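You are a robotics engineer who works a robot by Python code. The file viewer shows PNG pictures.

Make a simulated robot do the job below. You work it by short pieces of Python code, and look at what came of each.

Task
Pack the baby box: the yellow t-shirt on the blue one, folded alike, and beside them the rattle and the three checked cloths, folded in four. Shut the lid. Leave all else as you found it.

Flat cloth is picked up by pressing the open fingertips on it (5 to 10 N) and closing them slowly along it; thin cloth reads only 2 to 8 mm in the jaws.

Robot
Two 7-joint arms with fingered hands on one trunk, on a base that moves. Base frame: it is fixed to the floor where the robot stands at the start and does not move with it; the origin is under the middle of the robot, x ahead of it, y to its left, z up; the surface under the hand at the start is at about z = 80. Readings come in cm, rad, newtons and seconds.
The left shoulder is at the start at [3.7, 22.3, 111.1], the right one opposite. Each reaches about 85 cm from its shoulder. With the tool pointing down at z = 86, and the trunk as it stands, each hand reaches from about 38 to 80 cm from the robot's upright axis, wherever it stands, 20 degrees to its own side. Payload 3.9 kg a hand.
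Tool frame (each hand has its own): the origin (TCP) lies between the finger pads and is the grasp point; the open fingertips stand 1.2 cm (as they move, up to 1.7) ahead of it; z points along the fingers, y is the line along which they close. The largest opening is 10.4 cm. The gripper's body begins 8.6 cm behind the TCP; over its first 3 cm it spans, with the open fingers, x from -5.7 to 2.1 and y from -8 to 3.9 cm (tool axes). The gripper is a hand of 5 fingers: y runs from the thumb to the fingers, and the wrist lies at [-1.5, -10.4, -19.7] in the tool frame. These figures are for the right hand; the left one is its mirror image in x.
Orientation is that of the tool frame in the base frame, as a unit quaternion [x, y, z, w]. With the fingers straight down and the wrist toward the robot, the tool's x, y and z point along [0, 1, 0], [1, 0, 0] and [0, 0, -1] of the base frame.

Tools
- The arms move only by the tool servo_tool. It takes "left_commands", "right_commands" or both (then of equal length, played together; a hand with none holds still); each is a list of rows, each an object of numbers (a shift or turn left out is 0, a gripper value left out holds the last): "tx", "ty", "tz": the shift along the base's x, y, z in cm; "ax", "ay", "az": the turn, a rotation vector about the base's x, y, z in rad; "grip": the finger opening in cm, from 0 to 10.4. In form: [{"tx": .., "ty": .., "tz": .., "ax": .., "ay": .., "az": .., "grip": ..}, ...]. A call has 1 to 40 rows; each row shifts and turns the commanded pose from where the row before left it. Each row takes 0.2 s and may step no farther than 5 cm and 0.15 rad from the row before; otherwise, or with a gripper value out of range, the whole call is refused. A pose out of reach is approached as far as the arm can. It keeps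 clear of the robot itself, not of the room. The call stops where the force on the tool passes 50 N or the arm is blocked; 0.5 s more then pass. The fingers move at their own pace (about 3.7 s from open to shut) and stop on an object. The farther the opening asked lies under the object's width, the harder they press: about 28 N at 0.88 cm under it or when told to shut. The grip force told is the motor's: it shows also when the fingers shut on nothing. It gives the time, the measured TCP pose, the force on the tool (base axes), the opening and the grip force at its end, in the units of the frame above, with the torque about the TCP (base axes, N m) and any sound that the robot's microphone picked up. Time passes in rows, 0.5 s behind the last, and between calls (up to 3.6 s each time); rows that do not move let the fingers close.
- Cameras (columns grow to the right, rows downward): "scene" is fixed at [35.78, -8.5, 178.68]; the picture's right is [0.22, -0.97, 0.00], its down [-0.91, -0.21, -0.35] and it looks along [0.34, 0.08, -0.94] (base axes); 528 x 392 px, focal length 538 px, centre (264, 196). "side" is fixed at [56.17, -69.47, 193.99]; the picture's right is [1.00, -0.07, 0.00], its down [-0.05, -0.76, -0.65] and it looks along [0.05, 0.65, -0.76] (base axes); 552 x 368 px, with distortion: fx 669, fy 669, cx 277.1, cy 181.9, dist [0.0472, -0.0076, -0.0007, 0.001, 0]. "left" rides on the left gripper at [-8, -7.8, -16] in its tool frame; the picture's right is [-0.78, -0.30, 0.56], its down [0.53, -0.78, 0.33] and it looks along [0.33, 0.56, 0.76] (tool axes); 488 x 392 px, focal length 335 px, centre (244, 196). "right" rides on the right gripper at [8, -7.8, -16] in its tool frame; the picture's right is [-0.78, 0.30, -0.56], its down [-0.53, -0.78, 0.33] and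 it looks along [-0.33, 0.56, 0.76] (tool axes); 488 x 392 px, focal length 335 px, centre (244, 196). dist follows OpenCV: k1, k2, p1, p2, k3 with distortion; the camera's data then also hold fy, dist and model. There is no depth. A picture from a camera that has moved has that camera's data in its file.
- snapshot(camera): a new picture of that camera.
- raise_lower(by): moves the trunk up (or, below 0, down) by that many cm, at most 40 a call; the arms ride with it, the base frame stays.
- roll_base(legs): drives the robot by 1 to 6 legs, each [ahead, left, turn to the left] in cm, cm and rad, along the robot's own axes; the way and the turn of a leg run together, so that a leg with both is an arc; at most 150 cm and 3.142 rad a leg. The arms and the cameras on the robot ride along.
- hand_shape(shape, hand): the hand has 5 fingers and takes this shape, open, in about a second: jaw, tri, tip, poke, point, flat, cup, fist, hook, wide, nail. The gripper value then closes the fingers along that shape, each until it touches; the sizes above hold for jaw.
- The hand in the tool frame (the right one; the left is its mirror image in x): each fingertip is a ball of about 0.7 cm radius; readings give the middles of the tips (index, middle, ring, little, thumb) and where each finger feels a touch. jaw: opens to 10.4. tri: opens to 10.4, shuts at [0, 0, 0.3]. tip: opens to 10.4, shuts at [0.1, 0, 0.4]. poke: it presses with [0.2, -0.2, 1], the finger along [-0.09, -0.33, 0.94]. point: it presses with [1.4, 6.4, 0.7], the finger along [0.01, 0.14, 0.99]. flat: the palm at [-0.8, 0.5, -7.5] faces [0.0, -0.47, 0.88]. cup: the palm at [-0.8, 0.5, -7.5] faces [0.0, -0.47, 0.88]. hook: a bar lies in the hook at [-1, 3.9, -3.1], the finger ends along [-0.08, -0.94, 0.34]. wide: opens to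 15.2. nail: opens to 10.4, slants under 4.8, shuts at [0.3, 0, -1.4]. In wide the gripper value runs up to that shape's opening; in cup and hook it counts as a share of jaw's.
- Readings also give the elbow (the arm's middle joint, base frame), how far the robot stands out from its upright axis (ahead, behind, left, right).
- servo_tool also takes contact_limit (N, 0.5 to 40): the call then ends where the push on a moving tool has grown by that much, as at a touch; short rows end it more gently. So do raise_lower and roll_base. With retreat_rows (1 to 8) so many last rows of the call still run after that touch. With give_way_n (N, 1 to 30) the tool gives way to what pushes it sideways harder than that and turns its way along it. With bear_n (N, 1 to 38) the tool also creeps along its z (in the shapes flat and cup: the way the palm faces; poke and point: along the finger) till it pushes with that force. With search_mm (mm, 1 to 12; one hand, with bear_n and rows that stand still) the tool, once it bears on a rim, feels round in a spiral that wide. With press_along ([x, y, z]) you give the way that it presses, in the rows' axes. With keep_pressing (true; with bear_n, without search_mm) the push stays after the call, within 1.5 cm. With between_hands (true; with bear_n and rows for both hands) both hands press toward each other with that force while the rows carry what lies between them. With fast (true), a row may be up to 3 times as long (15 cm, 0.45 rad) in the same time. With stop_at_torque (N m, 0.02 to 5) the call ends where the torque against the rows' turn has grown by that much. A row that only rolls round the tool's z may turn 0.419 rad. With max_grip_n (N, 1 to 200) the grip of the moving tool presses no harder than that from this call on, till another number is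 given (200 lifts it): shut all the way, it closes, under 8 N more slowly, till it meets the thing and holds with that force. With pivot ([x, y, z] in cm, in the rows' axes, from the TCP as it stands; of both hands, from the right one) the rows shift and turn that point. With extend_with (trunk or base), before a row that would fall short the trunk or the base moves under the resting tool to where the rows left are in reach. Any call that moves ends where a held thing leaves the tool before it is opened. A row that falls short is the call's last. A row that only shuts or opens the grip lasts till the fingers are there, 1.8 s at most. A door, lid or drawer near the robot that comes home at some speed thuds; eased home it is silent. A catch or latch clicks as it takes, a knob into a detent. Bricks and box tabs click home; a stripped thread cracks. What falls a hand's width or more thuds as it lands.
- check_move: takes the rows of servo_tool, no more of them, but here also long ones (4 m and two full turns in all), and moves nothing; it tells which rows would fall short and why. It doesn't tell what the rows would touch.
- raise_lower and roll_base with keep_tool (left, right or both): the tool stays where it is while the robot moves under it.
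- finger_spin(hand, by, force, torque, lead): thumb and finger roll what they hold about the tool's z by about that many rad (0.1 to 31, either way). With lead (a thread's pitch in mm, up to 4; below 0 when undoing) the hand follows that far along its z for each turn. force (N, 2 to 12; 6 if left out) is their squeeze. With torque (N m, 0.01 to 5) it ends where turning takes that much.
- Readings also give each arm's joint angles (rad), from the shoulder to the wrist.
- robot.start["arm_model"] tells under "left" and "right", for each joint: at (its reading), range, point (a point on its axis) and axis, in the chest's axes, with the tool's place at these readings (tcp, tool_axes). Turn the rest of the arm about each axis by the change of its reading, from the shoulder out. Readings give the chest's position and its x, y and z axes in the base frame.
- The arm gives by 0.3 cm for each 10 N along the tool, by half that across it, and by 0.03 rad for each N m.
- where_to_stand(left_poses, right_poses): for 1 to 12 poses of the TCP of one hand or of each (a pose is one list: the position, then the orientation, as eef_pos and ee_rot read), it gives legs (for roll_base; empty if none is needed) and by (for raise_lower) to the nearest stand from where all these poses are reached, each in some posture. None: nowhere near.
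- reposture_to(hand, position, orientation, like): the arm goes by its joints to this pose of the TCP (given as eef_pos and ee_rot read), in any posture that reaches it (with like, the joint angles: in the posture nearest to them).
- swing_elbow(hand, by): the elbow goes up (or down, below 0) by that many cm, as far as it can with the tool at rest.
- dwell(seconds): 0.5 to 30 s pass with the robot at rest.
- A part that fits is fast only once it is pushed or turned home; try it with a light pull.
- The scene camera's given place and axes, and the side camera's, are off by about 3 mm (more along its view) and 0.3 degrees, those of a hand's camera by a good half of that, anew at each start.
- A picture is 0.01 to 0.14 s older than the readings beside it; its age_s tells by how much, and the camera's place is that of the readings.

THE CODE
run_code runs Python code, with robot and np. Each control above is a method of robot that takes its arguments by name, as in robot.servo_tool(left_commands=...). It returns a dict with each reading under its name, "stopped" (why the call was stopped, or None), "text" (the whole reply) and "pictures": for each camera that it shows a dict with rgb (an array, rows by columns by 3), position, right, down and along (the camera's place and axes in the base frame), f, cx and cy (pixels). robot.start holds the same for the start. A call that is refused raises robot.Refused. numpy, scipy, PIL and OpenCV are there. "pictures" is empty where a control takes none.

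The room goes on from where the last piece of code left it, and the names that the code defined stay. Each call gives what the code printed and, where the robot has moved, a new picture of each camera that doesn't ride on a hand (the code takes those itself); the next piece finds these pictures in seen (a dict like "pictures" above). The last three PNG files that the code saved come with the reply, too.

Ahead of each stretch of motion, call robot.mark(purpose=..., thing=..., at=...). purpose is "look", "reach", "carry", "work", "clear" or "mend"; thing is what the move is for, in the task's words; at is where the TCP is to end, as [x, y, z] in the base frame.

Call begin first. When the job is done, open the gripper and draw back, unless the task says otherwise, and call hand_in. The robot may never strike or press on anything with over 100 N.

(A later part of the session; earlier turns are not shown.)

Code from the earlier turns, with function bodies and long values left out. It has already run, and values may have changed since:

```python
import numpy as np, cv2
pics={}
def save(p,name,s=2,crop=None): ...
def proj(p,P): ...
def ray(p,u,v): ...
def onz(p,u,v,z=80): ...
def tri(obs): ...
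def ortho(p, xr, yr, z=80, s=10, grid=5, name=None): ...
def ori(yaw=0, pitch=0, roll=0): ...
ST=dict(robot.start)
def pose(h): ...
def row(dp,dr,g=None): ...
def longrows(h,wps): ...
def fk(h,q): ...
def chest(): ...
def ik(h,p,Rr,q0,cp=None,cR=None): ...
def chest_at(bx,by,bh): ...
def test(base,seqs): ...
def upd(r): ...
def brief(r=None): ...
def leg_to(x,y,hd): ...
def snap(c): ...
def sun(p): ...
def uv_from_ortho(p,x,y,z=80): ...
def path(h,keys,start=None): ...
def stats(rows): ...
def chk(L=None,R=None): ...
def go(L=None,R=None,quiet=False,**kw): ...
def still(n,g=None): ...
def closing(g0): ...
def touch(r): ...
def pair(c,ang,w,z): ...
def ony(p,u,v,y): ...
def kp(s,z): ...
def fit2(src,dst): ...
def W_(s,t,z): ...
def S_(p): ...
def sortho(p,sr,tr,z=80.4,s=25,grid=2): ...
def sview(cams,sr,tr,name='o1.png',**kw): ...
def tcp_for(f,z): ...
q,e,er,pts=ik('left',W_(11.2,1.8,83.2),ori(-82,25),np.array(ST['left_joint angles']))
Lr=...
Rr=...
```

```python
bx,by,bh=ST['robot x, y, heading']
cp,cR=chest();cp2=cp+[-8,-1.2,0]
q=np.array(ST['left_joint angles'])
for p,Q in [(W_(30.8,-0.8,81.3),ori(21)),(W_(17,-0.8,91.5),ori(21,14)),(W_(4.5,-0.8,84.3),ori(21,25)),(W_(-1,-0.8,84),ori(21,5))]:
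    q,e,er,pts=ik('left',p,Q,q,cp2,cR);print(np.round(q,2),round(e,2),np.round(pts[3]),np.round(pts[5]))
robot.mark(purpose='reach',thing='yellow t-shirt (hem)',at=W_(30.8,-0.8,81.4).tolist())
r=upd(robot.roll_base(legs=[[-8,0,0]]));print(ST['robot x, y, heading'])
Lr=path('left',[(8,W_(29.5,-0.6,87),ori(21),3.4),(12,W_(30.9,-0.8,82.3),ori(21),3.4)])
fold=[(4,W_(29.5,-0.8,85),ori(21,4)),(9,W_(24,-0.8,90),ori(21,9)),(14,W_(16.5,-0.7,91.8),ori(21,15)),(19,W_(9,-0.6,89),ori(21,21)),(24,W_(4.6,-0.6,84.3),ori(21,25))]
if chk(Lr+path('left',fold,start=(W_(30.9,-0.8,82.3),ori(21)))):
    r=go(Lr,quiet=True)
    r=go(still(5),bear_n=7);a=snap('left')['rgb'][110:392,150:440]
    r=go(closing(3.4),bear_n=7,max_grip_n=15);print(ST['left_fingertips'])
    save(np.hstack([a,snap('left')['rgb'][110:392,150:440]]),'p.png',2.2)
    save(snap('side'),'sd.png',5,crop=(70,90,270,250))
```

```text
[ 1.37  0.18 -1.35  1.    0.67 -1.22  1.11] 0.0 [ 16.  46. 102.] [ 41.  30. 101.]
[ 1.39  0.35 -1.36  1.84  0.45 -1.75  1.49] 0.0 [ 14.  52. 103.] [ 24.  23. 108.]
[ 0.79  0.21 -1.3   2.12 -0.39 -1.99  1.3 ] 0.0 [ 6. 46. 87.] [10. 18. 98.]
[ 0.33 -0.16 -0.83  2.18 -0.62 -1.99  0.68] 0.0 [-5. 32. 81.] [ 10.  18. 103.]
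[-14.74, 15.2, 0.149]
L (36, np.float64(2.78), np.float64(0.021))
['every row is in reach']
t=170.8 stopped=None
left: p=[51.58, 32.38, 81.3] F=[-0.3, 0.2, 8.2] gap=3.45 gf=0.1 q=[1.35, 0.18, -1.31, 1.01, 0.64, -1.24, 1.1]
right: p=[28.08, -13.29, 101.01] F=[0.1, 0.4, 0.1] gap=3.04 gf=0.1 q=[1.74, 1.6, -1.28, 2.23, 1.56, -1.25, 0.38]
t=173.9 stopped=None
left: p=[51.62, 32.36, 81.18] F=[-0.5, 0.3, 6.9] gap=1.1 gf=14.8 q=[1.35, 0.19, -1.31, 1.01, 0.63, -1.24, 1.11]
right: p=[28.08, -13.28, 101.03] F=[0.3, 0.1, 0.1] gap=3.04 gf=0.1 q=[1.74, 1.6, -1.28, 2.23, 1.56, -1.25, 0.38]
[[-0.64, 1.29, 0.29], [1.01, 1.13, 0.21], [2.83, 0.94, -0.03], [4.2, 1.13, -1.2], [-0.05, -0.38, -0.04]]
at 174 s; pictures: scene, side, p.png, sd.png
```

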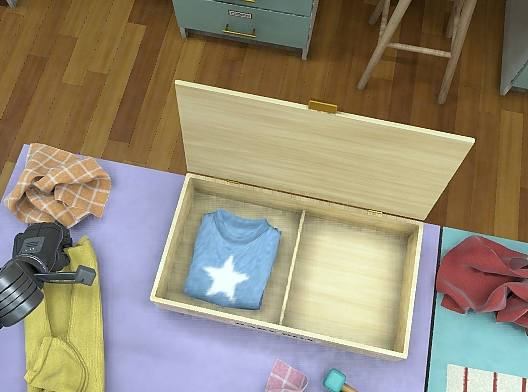

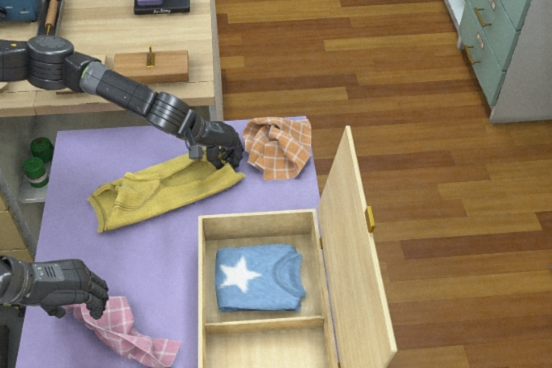

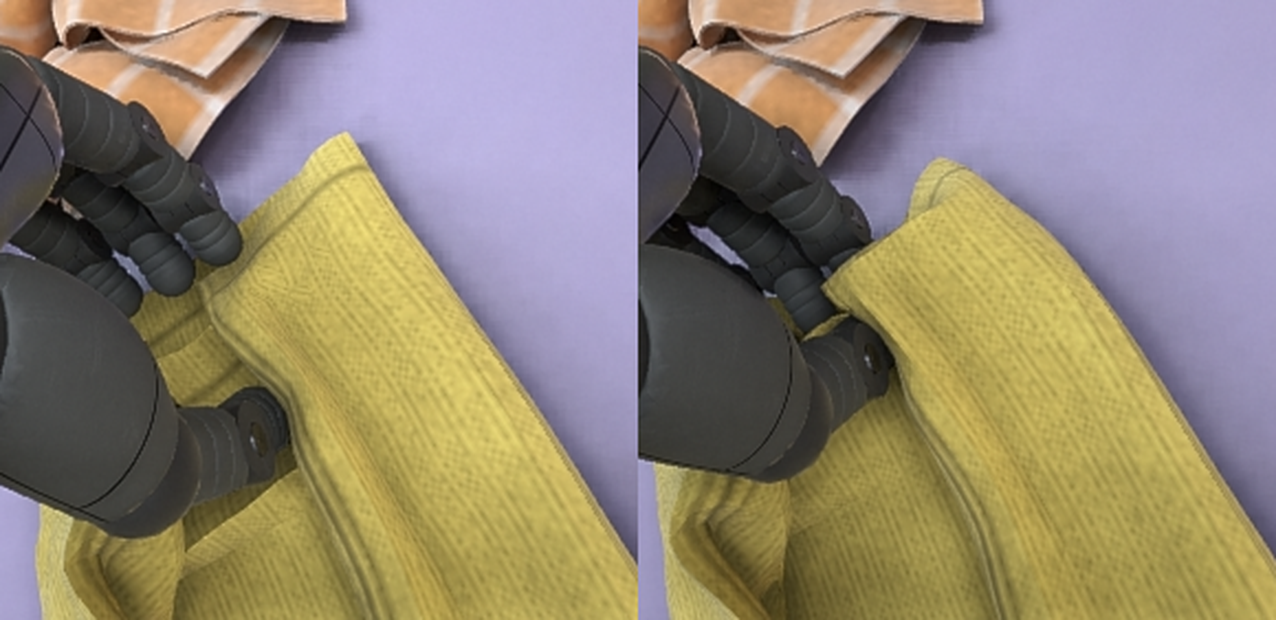

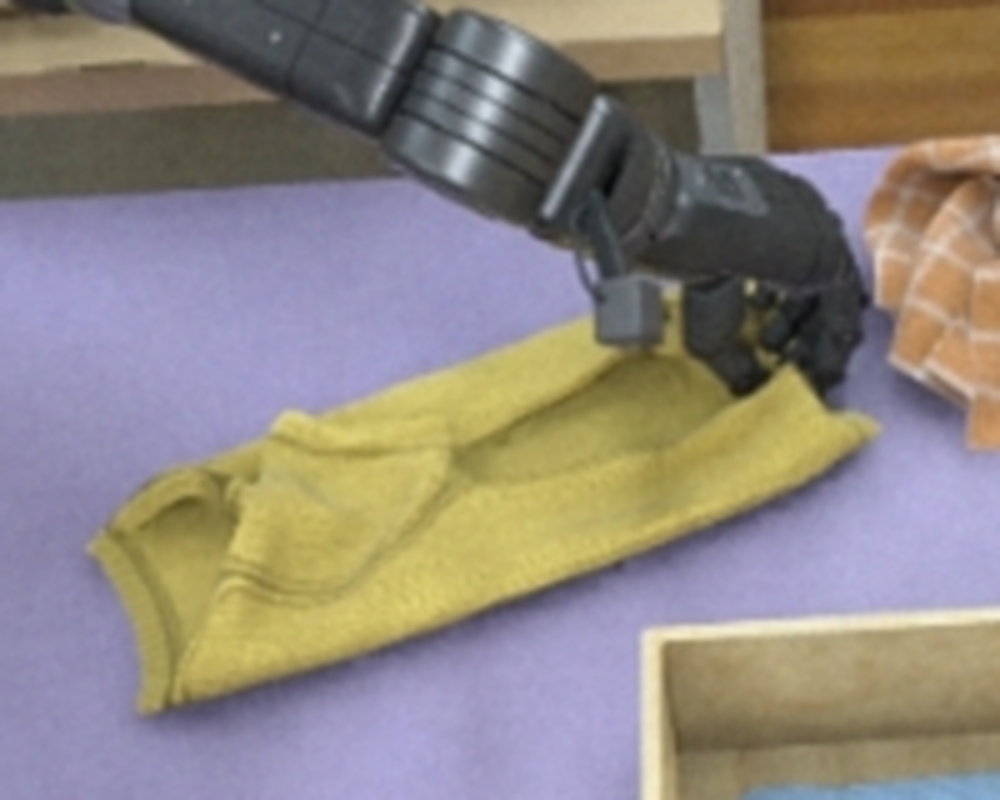

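```python
robot.mark(purpose='work',thing='yellow t-shirt (fold in half)',at=W_(5.6,-0.9,84.2).tolist())
r=go(path('left',[(4,W_(29.8,-0.8,84.6),ori(21,4)),(9,W_(25.5,-0.8,89),ori(21,10)),(12,W_(22,-0.8,90.6),ori(21,14))]),quiet=True)
a=snap('side')['rgb'][70:250,60:270]
r=upd(robot.roll_base(legs=[leg_to(ST['robot x, y, heading'][0]-10*np.cos(np.radians(21)),ST['robot x, y, heading'][1]-10*np.sin(np.radians(21)),ST['robot x, y, heading'][2])]));brief(r)
print(S_(pose('left')[0]),ST['robot x, y, heading'])
save(np.hstack([a,snap('side')['rgb'][70:250,60:270]]),'sd.png',3.5);save(snap('left'),'l.png')
```

```text
t=178.9 stopped=None
left: p=[33.99, 25.65, 90.14] F=[-0.1, -0.1, -0.1] gap=0.75 gf=15.2 q=[1.38, 0.35, -1.34, 1.68, 0.43, -1.61, 1.4]
right: p=[18.94, -16.84, 101.0] F=[-0.2, 0.3, 0.1] gap=3.04 gf=0.0 q=[1.74, 1.6, -1.28, 2.23, 1.56, -1.25, 0.38]
[12.07663879 -0.78619282] [-23.61, 11.53, 0.149]
at 179 s; pictures: scene, side, sd.png, l.png
```

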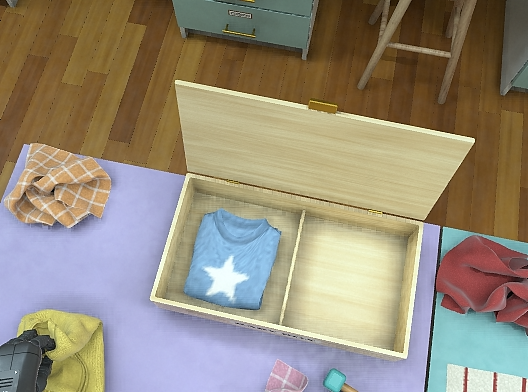

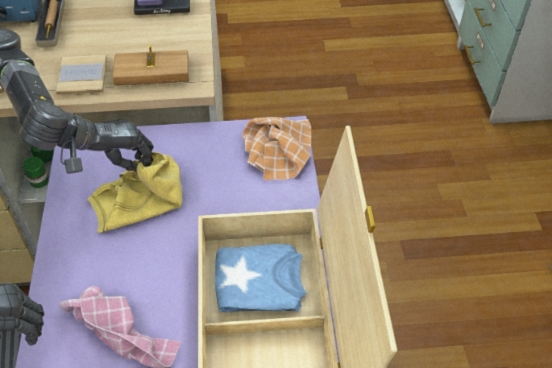

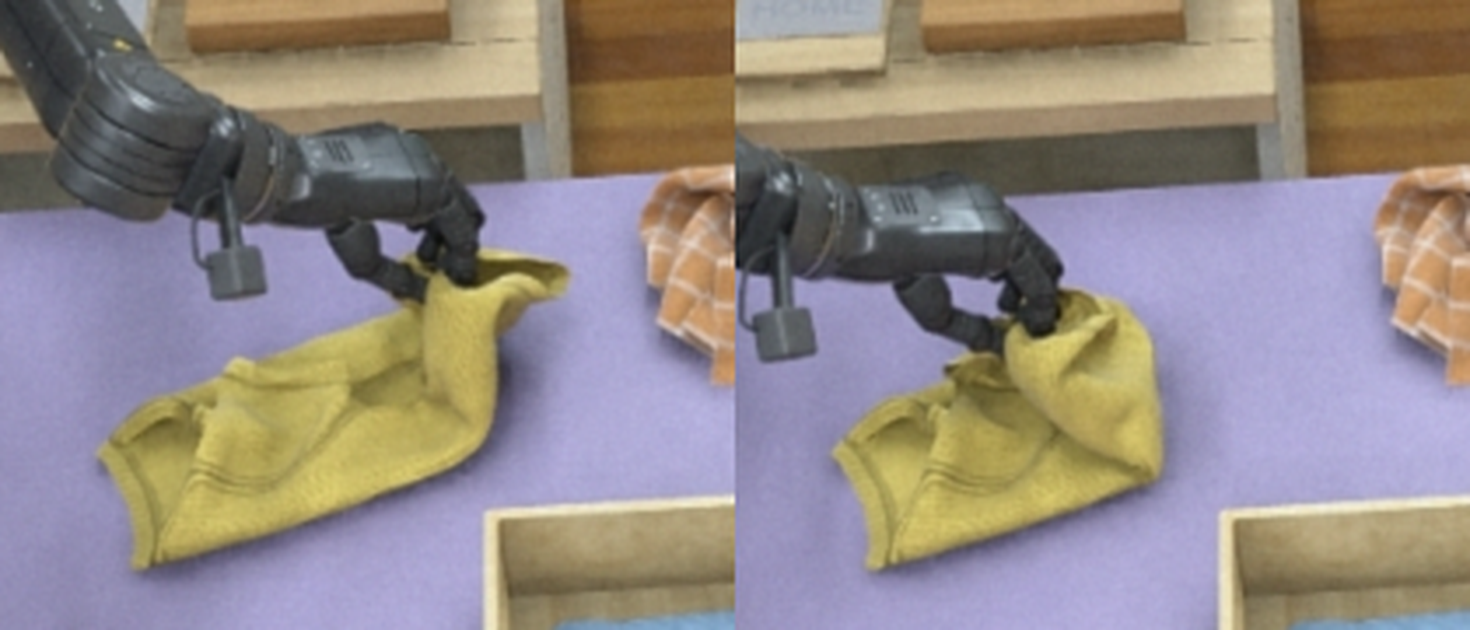

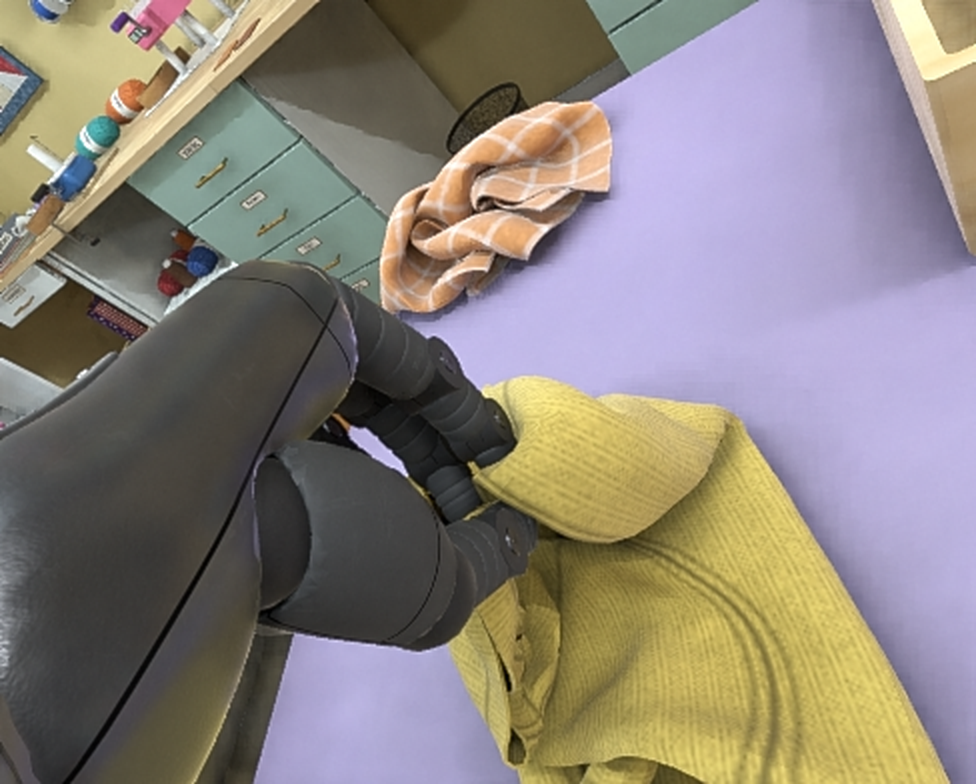

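```python
Lr=path('left',[(5,W_(7.5,-0.6,87.2),ori(21,24)),(9,W_(5.3,-0.5,84.3),ori(21,30))])
if chk(Lr):
    r=go(Lr);print(ST['left_elbow'])
    for c in pics: snap(c)
    save(pics['left'],'l.png');save(pics['side'],'sd.png',6,crop=(60,120,220,250))
    sview(['side','scene'],(-4,24),(-12,12),s=26,z=81.5)
```

```text
L (9, np.float64(1.21), np.float64(0.036))
['every row is in reach']
t=181.6 stopped=None
left: p=[27.51, 23.49, 84.39] F=[0.3, 0.1, 0.0] gap=0.75 gf=15.2 q=[1.22, 0.36, -1.59, 1.92, -0.03, -1.76, 1.68]
right: p=[18.91, -16.87, 101.01] F=[0.1, 0.1, 0.2] gap=3.04 gf=0.0 q=[1.74, 1.6, -1.28, 2.23, 1.56, -1.25, 0.38]
[3.0, 47.9, 97.8]
at 182 s; pictures: scene, side, l.png, sd.png, o1.png
```

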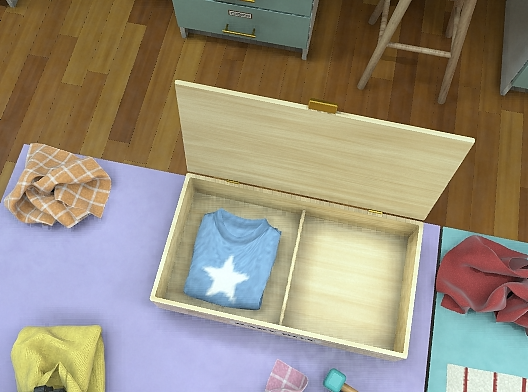

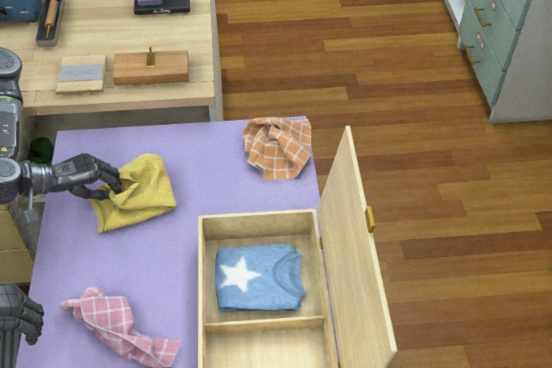

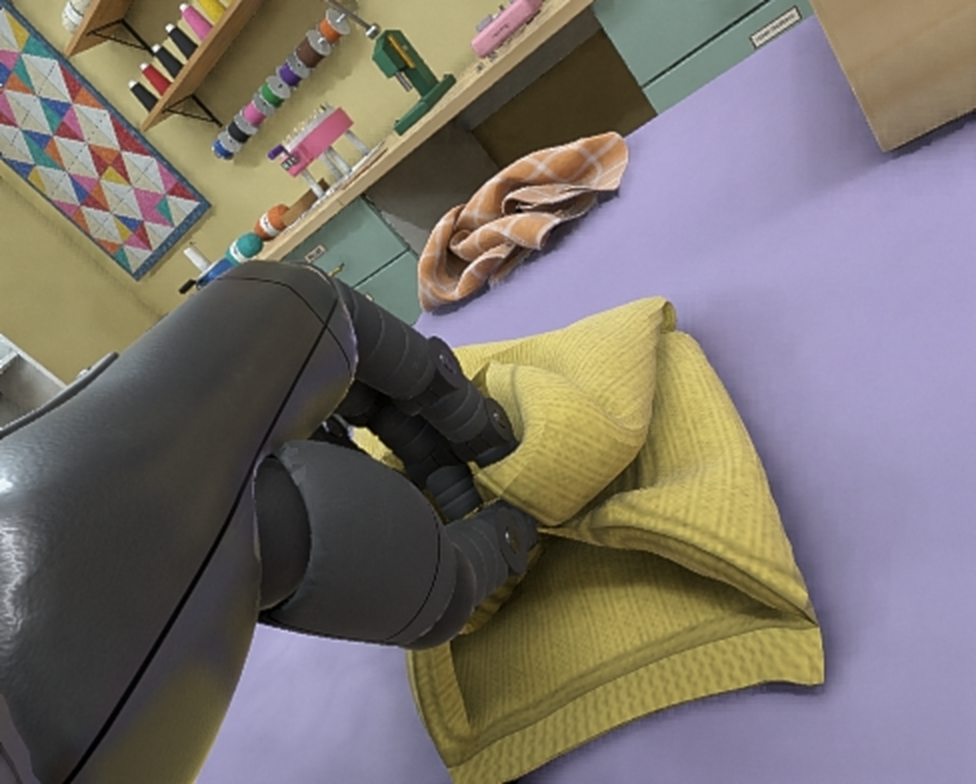

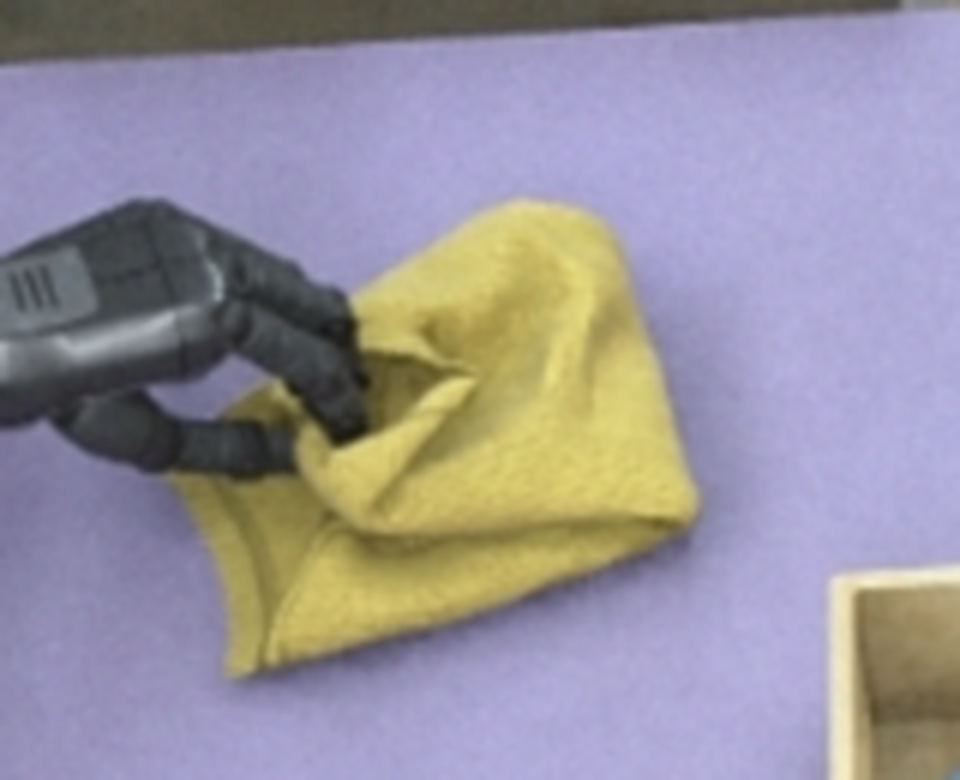

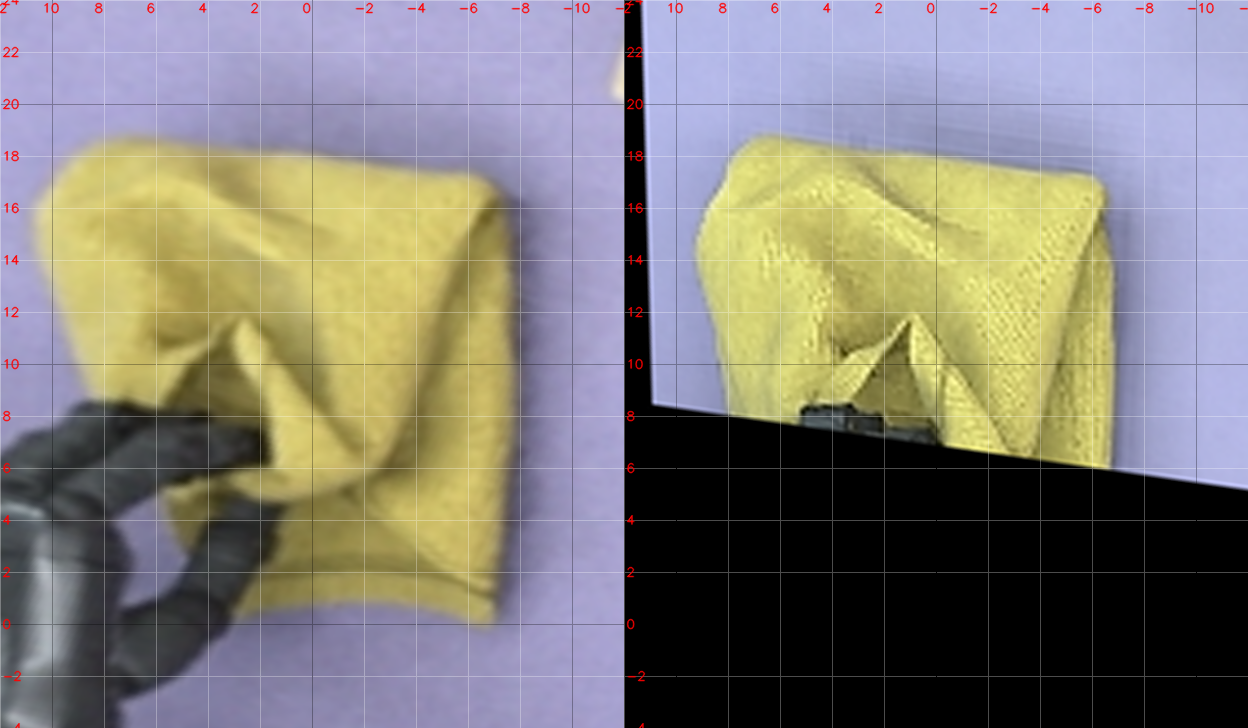

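```python
Lr=path('left',[(4,W_(4.8,-1.9,84.0),ori(21,32)),(6,W_(4.7,-1.9,83.9),ori(21,30),2.6),(11,W_(4.6,-1.8,83.7),ori(21,12),2.6),(18,W_(-1.0,-1.6,83.5),ori(21,8),2.6),(22,W_(-1,-1,88),ori(21,5),3),(28,W_(6,1,95),ori(21,0),3)])
if chk(Lr):
    robot.mark(purpose='clear',thing='yellow t-shirt',at=W_(6,1,95).tolist())
    r=go(Lr);print(ST['left_elbow'])
    for c in pics: snap(c)
    save(pics['left'],'l.png');save(pics['side'],'sd.png',6,crop=(60,120,220,250))
    sview(['side','scene','left'],(-4,24),(-12,12),s=22,z=81.5)
```

```text
L (28, np.float64(2.2), np.float64(0.063))
['every row is in reach']
t=187.7 stopped=None
left: p=[27.73, 25.08, 94.94] F=[-0.1, -0.4, 0.0] gap=3.15 gf=0.0 q=[1.48, 0.39, -1.24, 1.78, 0.79, -1.8, 1.39]
right: p=[18.94, -16.86, 100.99] F=[0.1, 0.4, -0.1] gap=3.04 gf=0.0 q=[1.73, 1.6, -1.29, 2.23, 1.56, -1.24, 0.38]
[5.1, 49.3, 106.4]
at 188 s; pictures: scene, side, l.png, sd.png, o1.png
```

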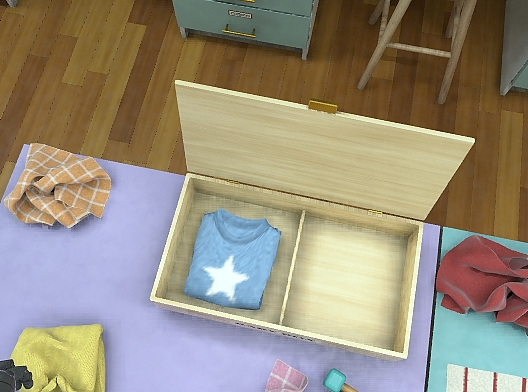

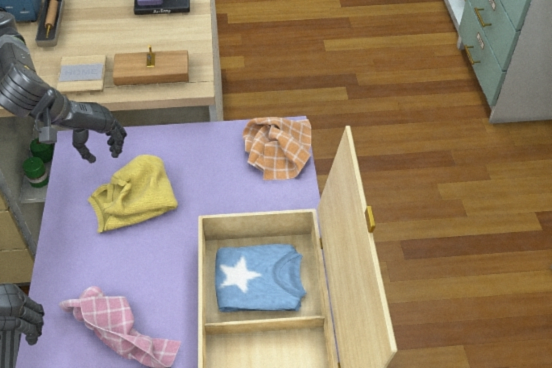

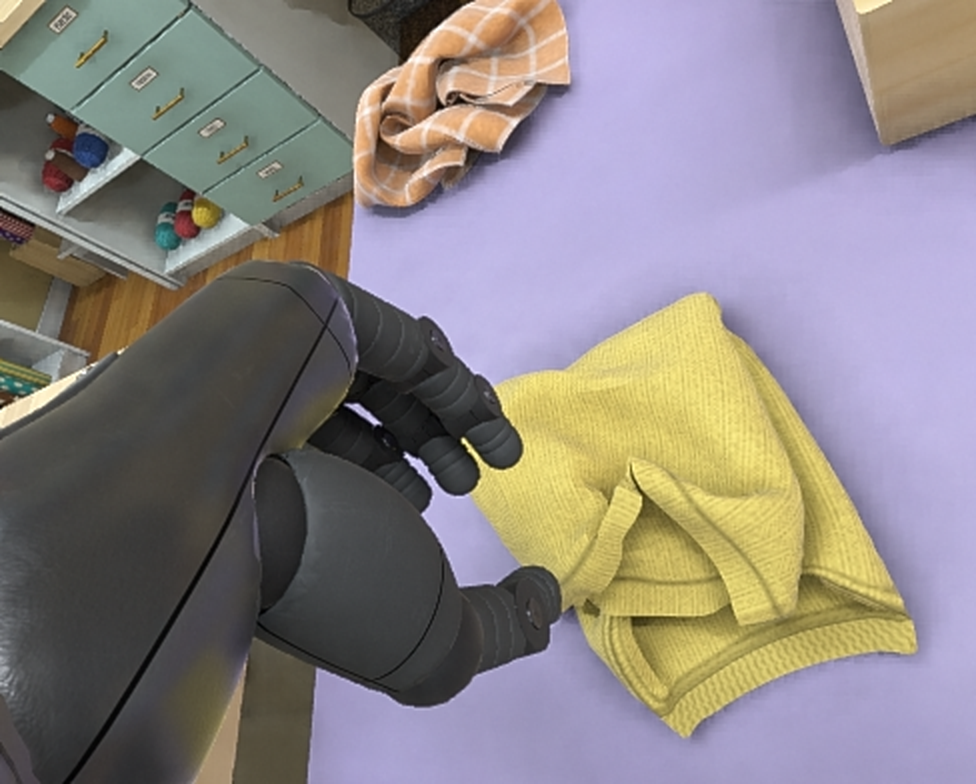

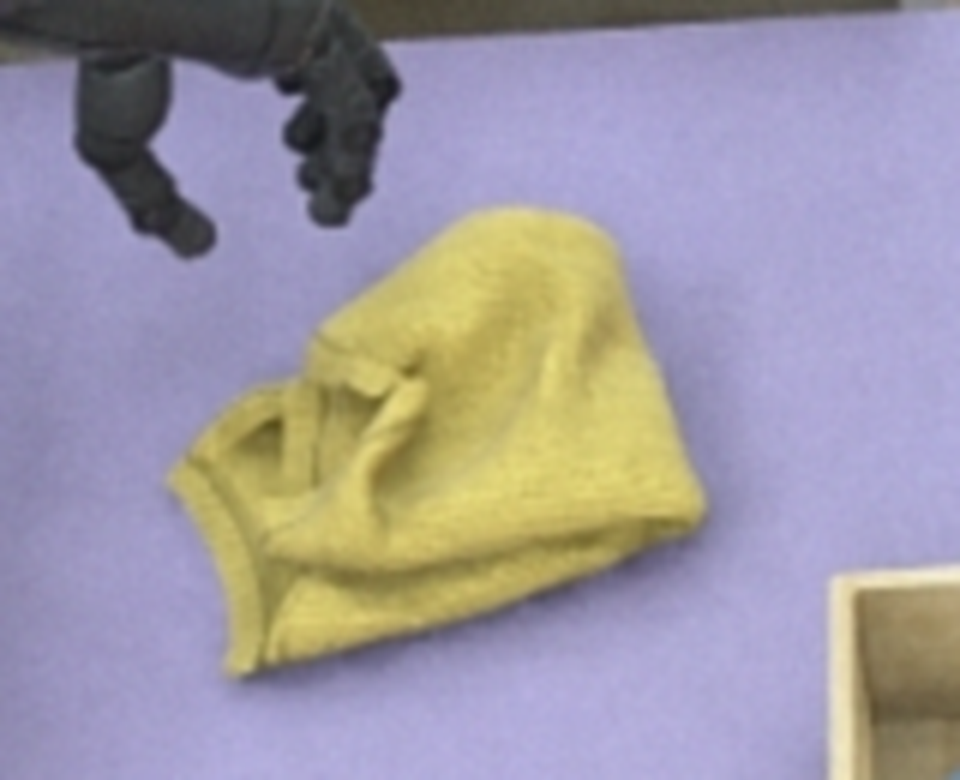

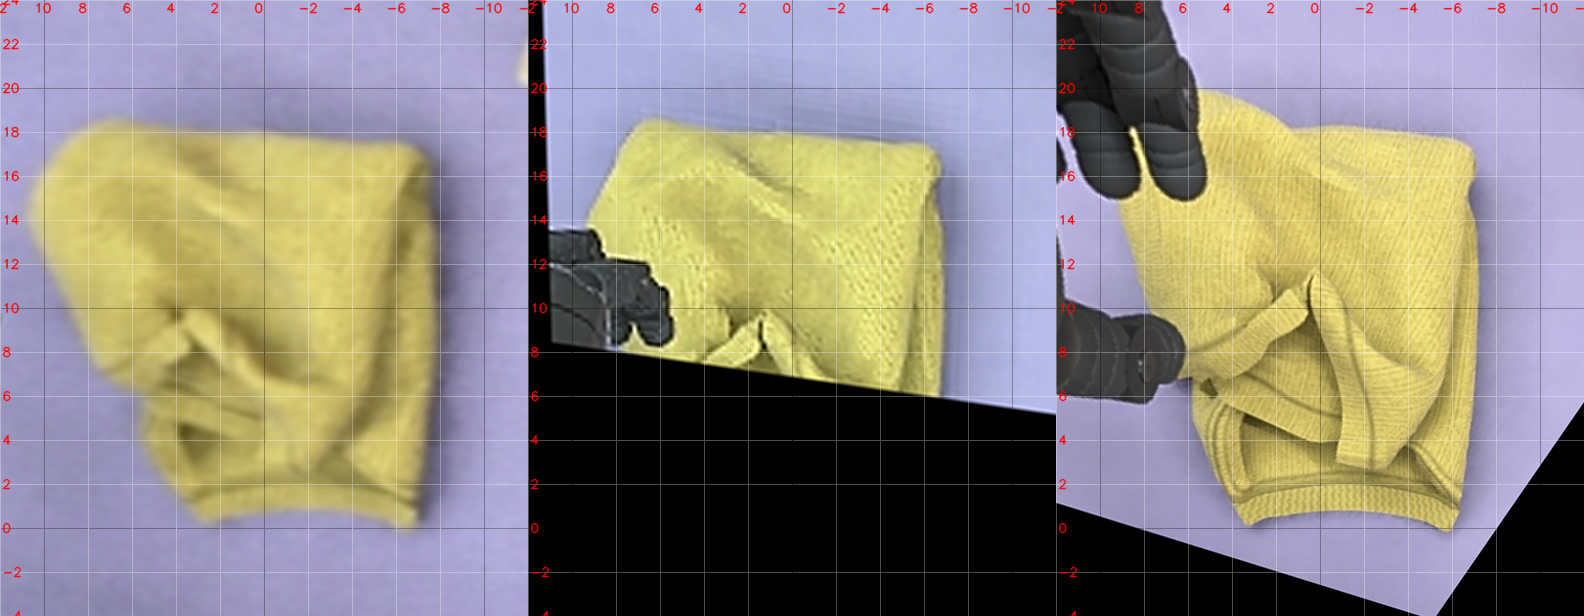

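```python
robot.mark(purpose='reach',thing='yellow t-shirt (fold edge)',at=W_(16.2,0,81.6).tolist())
RL=ori(17,-8)
Lr=path('left',[(7,W_(15.8,-0.2,88),ori(17,-7),4.6),(12,W_(16.3,-0.3,82.8),RL,4.6)])
if chk(Lr):
    r=go(Lr,quiet=True)
    r=go(still(6),bear_n=8,press_along=[0,0,-1]);a=snap('left')['rgb'][110:392,150:460];print(ST['left_torque'],ST['left_fingertips'])
    a2=snap('side')['rgb'][110:250,70:220]
    r=go(closing(4.6),bear_n=8,press_along=[0,0,-1],max_grip_n=18);print(ST['left_fingertips'])
    save(np.hstack([a,snap('left')['rgb'][110:392,150:460]]),'p.png',2.2)
    save(np.hstack([a2,snap('side')['rgb'][110:250,70:220]]),'sd.png',4.5)
```

```text
L (12, np.float64(2.32), np.float64(0.02))
['every row is in reach']
t=192.1 stopped=None
left: p=[37.83, 27.68, 81.56] F=[-0.1, -0.2, 6.8] gap=4.6 gf=0.0 q=[1.34, 0.26, -1.28, 1.17, 0.76, -1.35, 1.05]
right: p=[18.88, -16.87, 101.02] F=[0.0, 0.6, 0.2] gap=3.04 gf=0.1 q=[1.74, 1.6, -1.28, 2.23, 1.56, -1.25, 0.38]
[0.01, -0.05, 0.01] [[-0.6, 3.01, 0.38], [1.05, 3.01, 0.37], [2.73, 3.06, -0.03], [4.3, 3.35, -1.24], [0.07, -3.14, 0.29]]
t=195.8 stopped=None
left: p=[37.76, 27.57, 81.4] F=[-0.8, -0.8, 9.1] gap=1.45 gf=18.1 q=[1.33, 0.26, -1.28, 1.17, 0.76, -1.35, 1.05]
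right: p=[18.85, -16.89, 101.03] F=[0.2, 0.5, 0.1] gap=3.04 gf=0.0 q=[1.74, 1.6, -1.28, 2.23, 1.56, -1.25, 0.38]
[[-0.6, 1.27, 0.3], [1.15, 1.34, 0.34], [2.78, 1.23, 0.11], [4.26, 1.32, -1.21], [0.03, -0.6, -0.06]]
at 197 s; pictures: scene, side, p.png, sd.png
```

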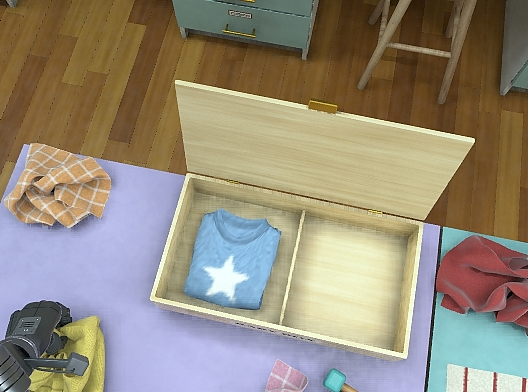

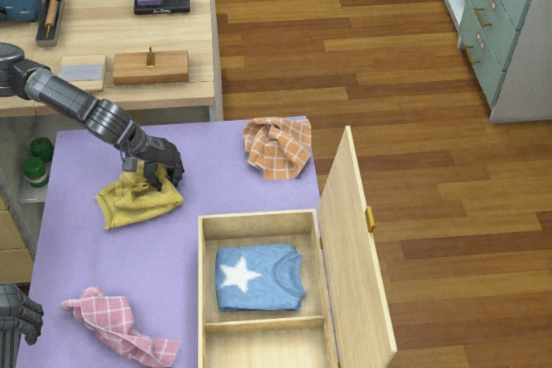

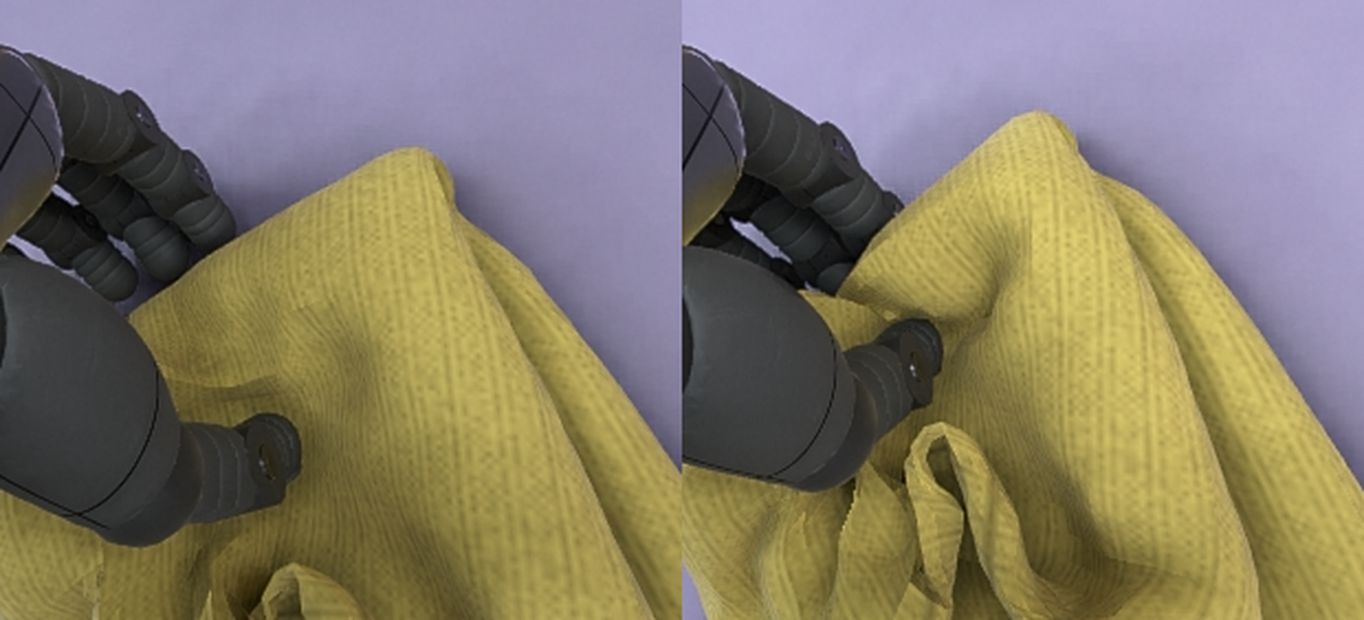

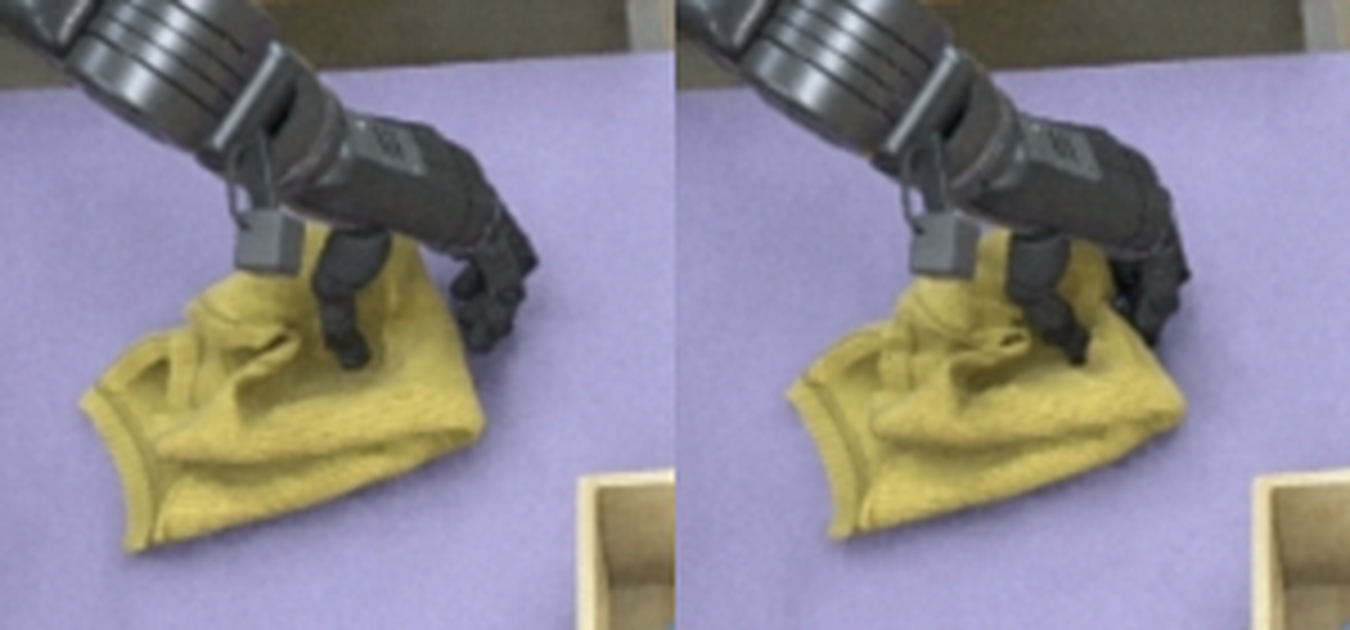

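```python
robot.mark(purpose='carry',thing='yellow t-shirt',at=[52.5,2.4,85])
Lr=path('left',[(4,W_(15.5,-0.3,85),ori(17,-6)),(11,W_(11.5,-0.5,95),ori(15,0)),(19,[36,23,107],ori(8.5,3))])
if chk(Lr):
    r=go(Lr)
    for c in pics: snap(c)
    save(pics['left'],'l.png');save(pics['side'],'sd.png',6,crop=(60,20,220,220))
```

```text
L (19, np.float64(1.74), np.float64(0.016))
['every row is in reach']
t=201.3 stopped=None
left: p=[36.0, 22.98, 106.49] F=[-0.3, -0.2, -0.3] gap=0.86 gf=18.3 q=[1.69, 0.22, -1.13, 1.36, 0.88, -1.66, 0.96]
right: p=[18.95, -16.88, 100.99] F=[-0.2, 0.1, 0.5] gap=3.04 gf=0.0 q=[1.74, 1.6, -1.28, 2.23, 1.56, -1.25, 0.38]
at 202 s; pictures: scene, side, l.png, sd.png
```

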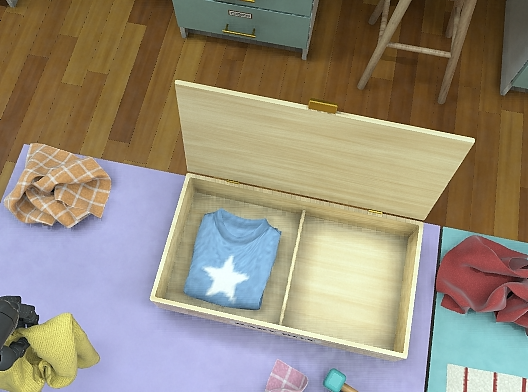

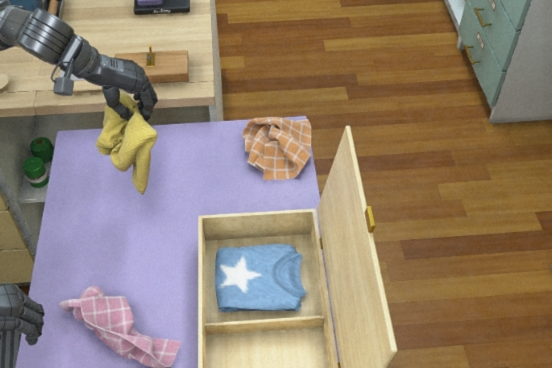

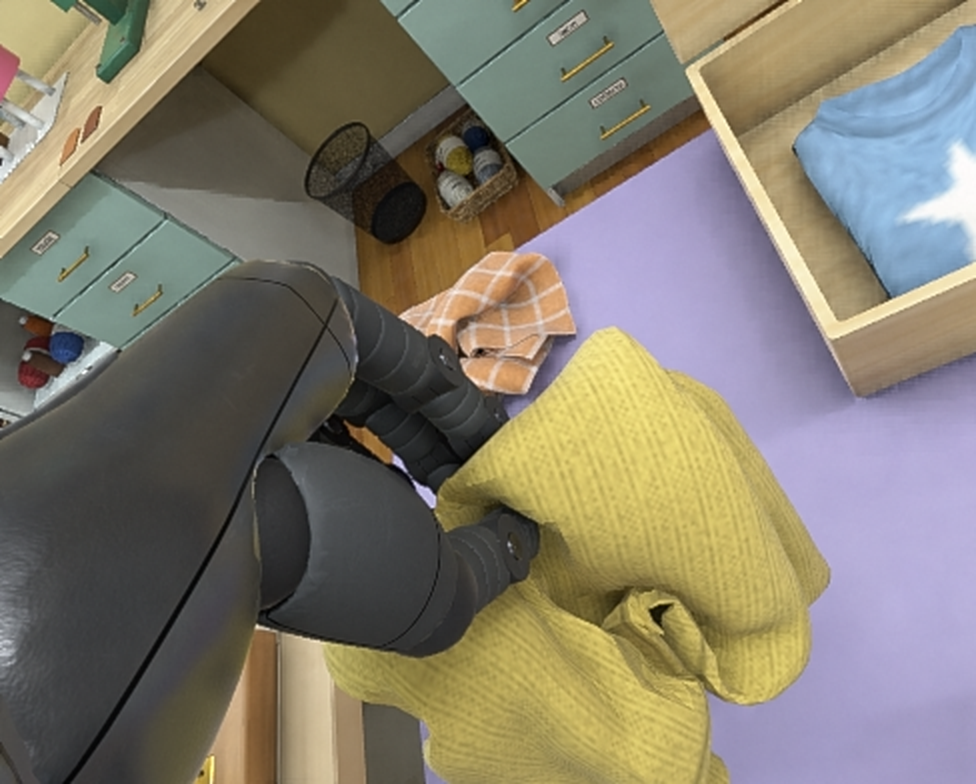

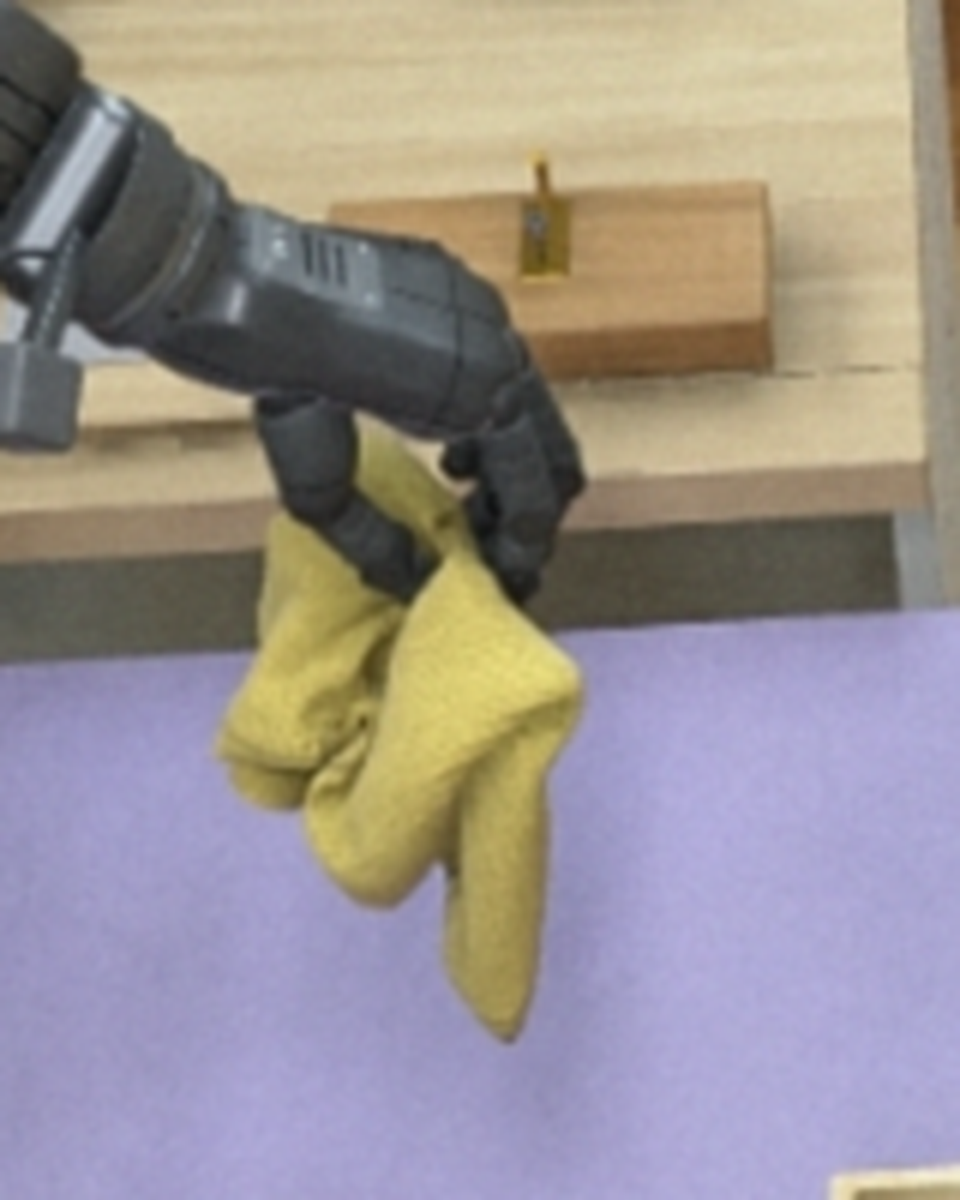

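```python
print(ony(pics['side'],60+510/6,20+1040/6,17.5))
TH=8.5;O=np.array([19.5,20.0])
robot.mark(purpose='mend',thing='yellow t-shirt (straighten the hem corners)',at=W_(16,0,82).tolist())
Lr=path('left',[(8,W_(-1,0,99),ori(8.5,0)),(11,W_(0.5,0,95.6),ori(8.5,-3)),(16,W_(6.5,0,91.5),ori(8.5,-8)),(21,W_(12.5,0,86),ori(8.5,-14)),(25,W_(16,0,82.6),ori(8.5,-16))])
if chk(Lr):
    r=go(Lr)
    for c in pics: snap(c)
    save(pics['left'],'l.png');save(pics['side'],'sd.png',6,crop=(50,120,220,270))
```

```text
[35.79194811 17.5        91.1861042 ]
L (25, np.float64(4.06), np.float64(0.021))
['every row is in reach']
t=208.2 stopped=None
left: p=[35.33, 22.47, 82.62] F=[-0.3, -0.3, 0.4] gap=0.79 gf=17.8 q=[1.47, 0.19, -1.45, 1.13, 1.06, -1.34, 0.96]
right: p=[18.95, -16.87, 100.99] F=[0.1, 0.4, 0.1] gap=3.04 gf=0.0 q=[1.74, 1.6, -1.28, 2.23, 1.56, -1.25, 0.38]
at 208 s; pictures: scene, side, l.png, sd.png
```

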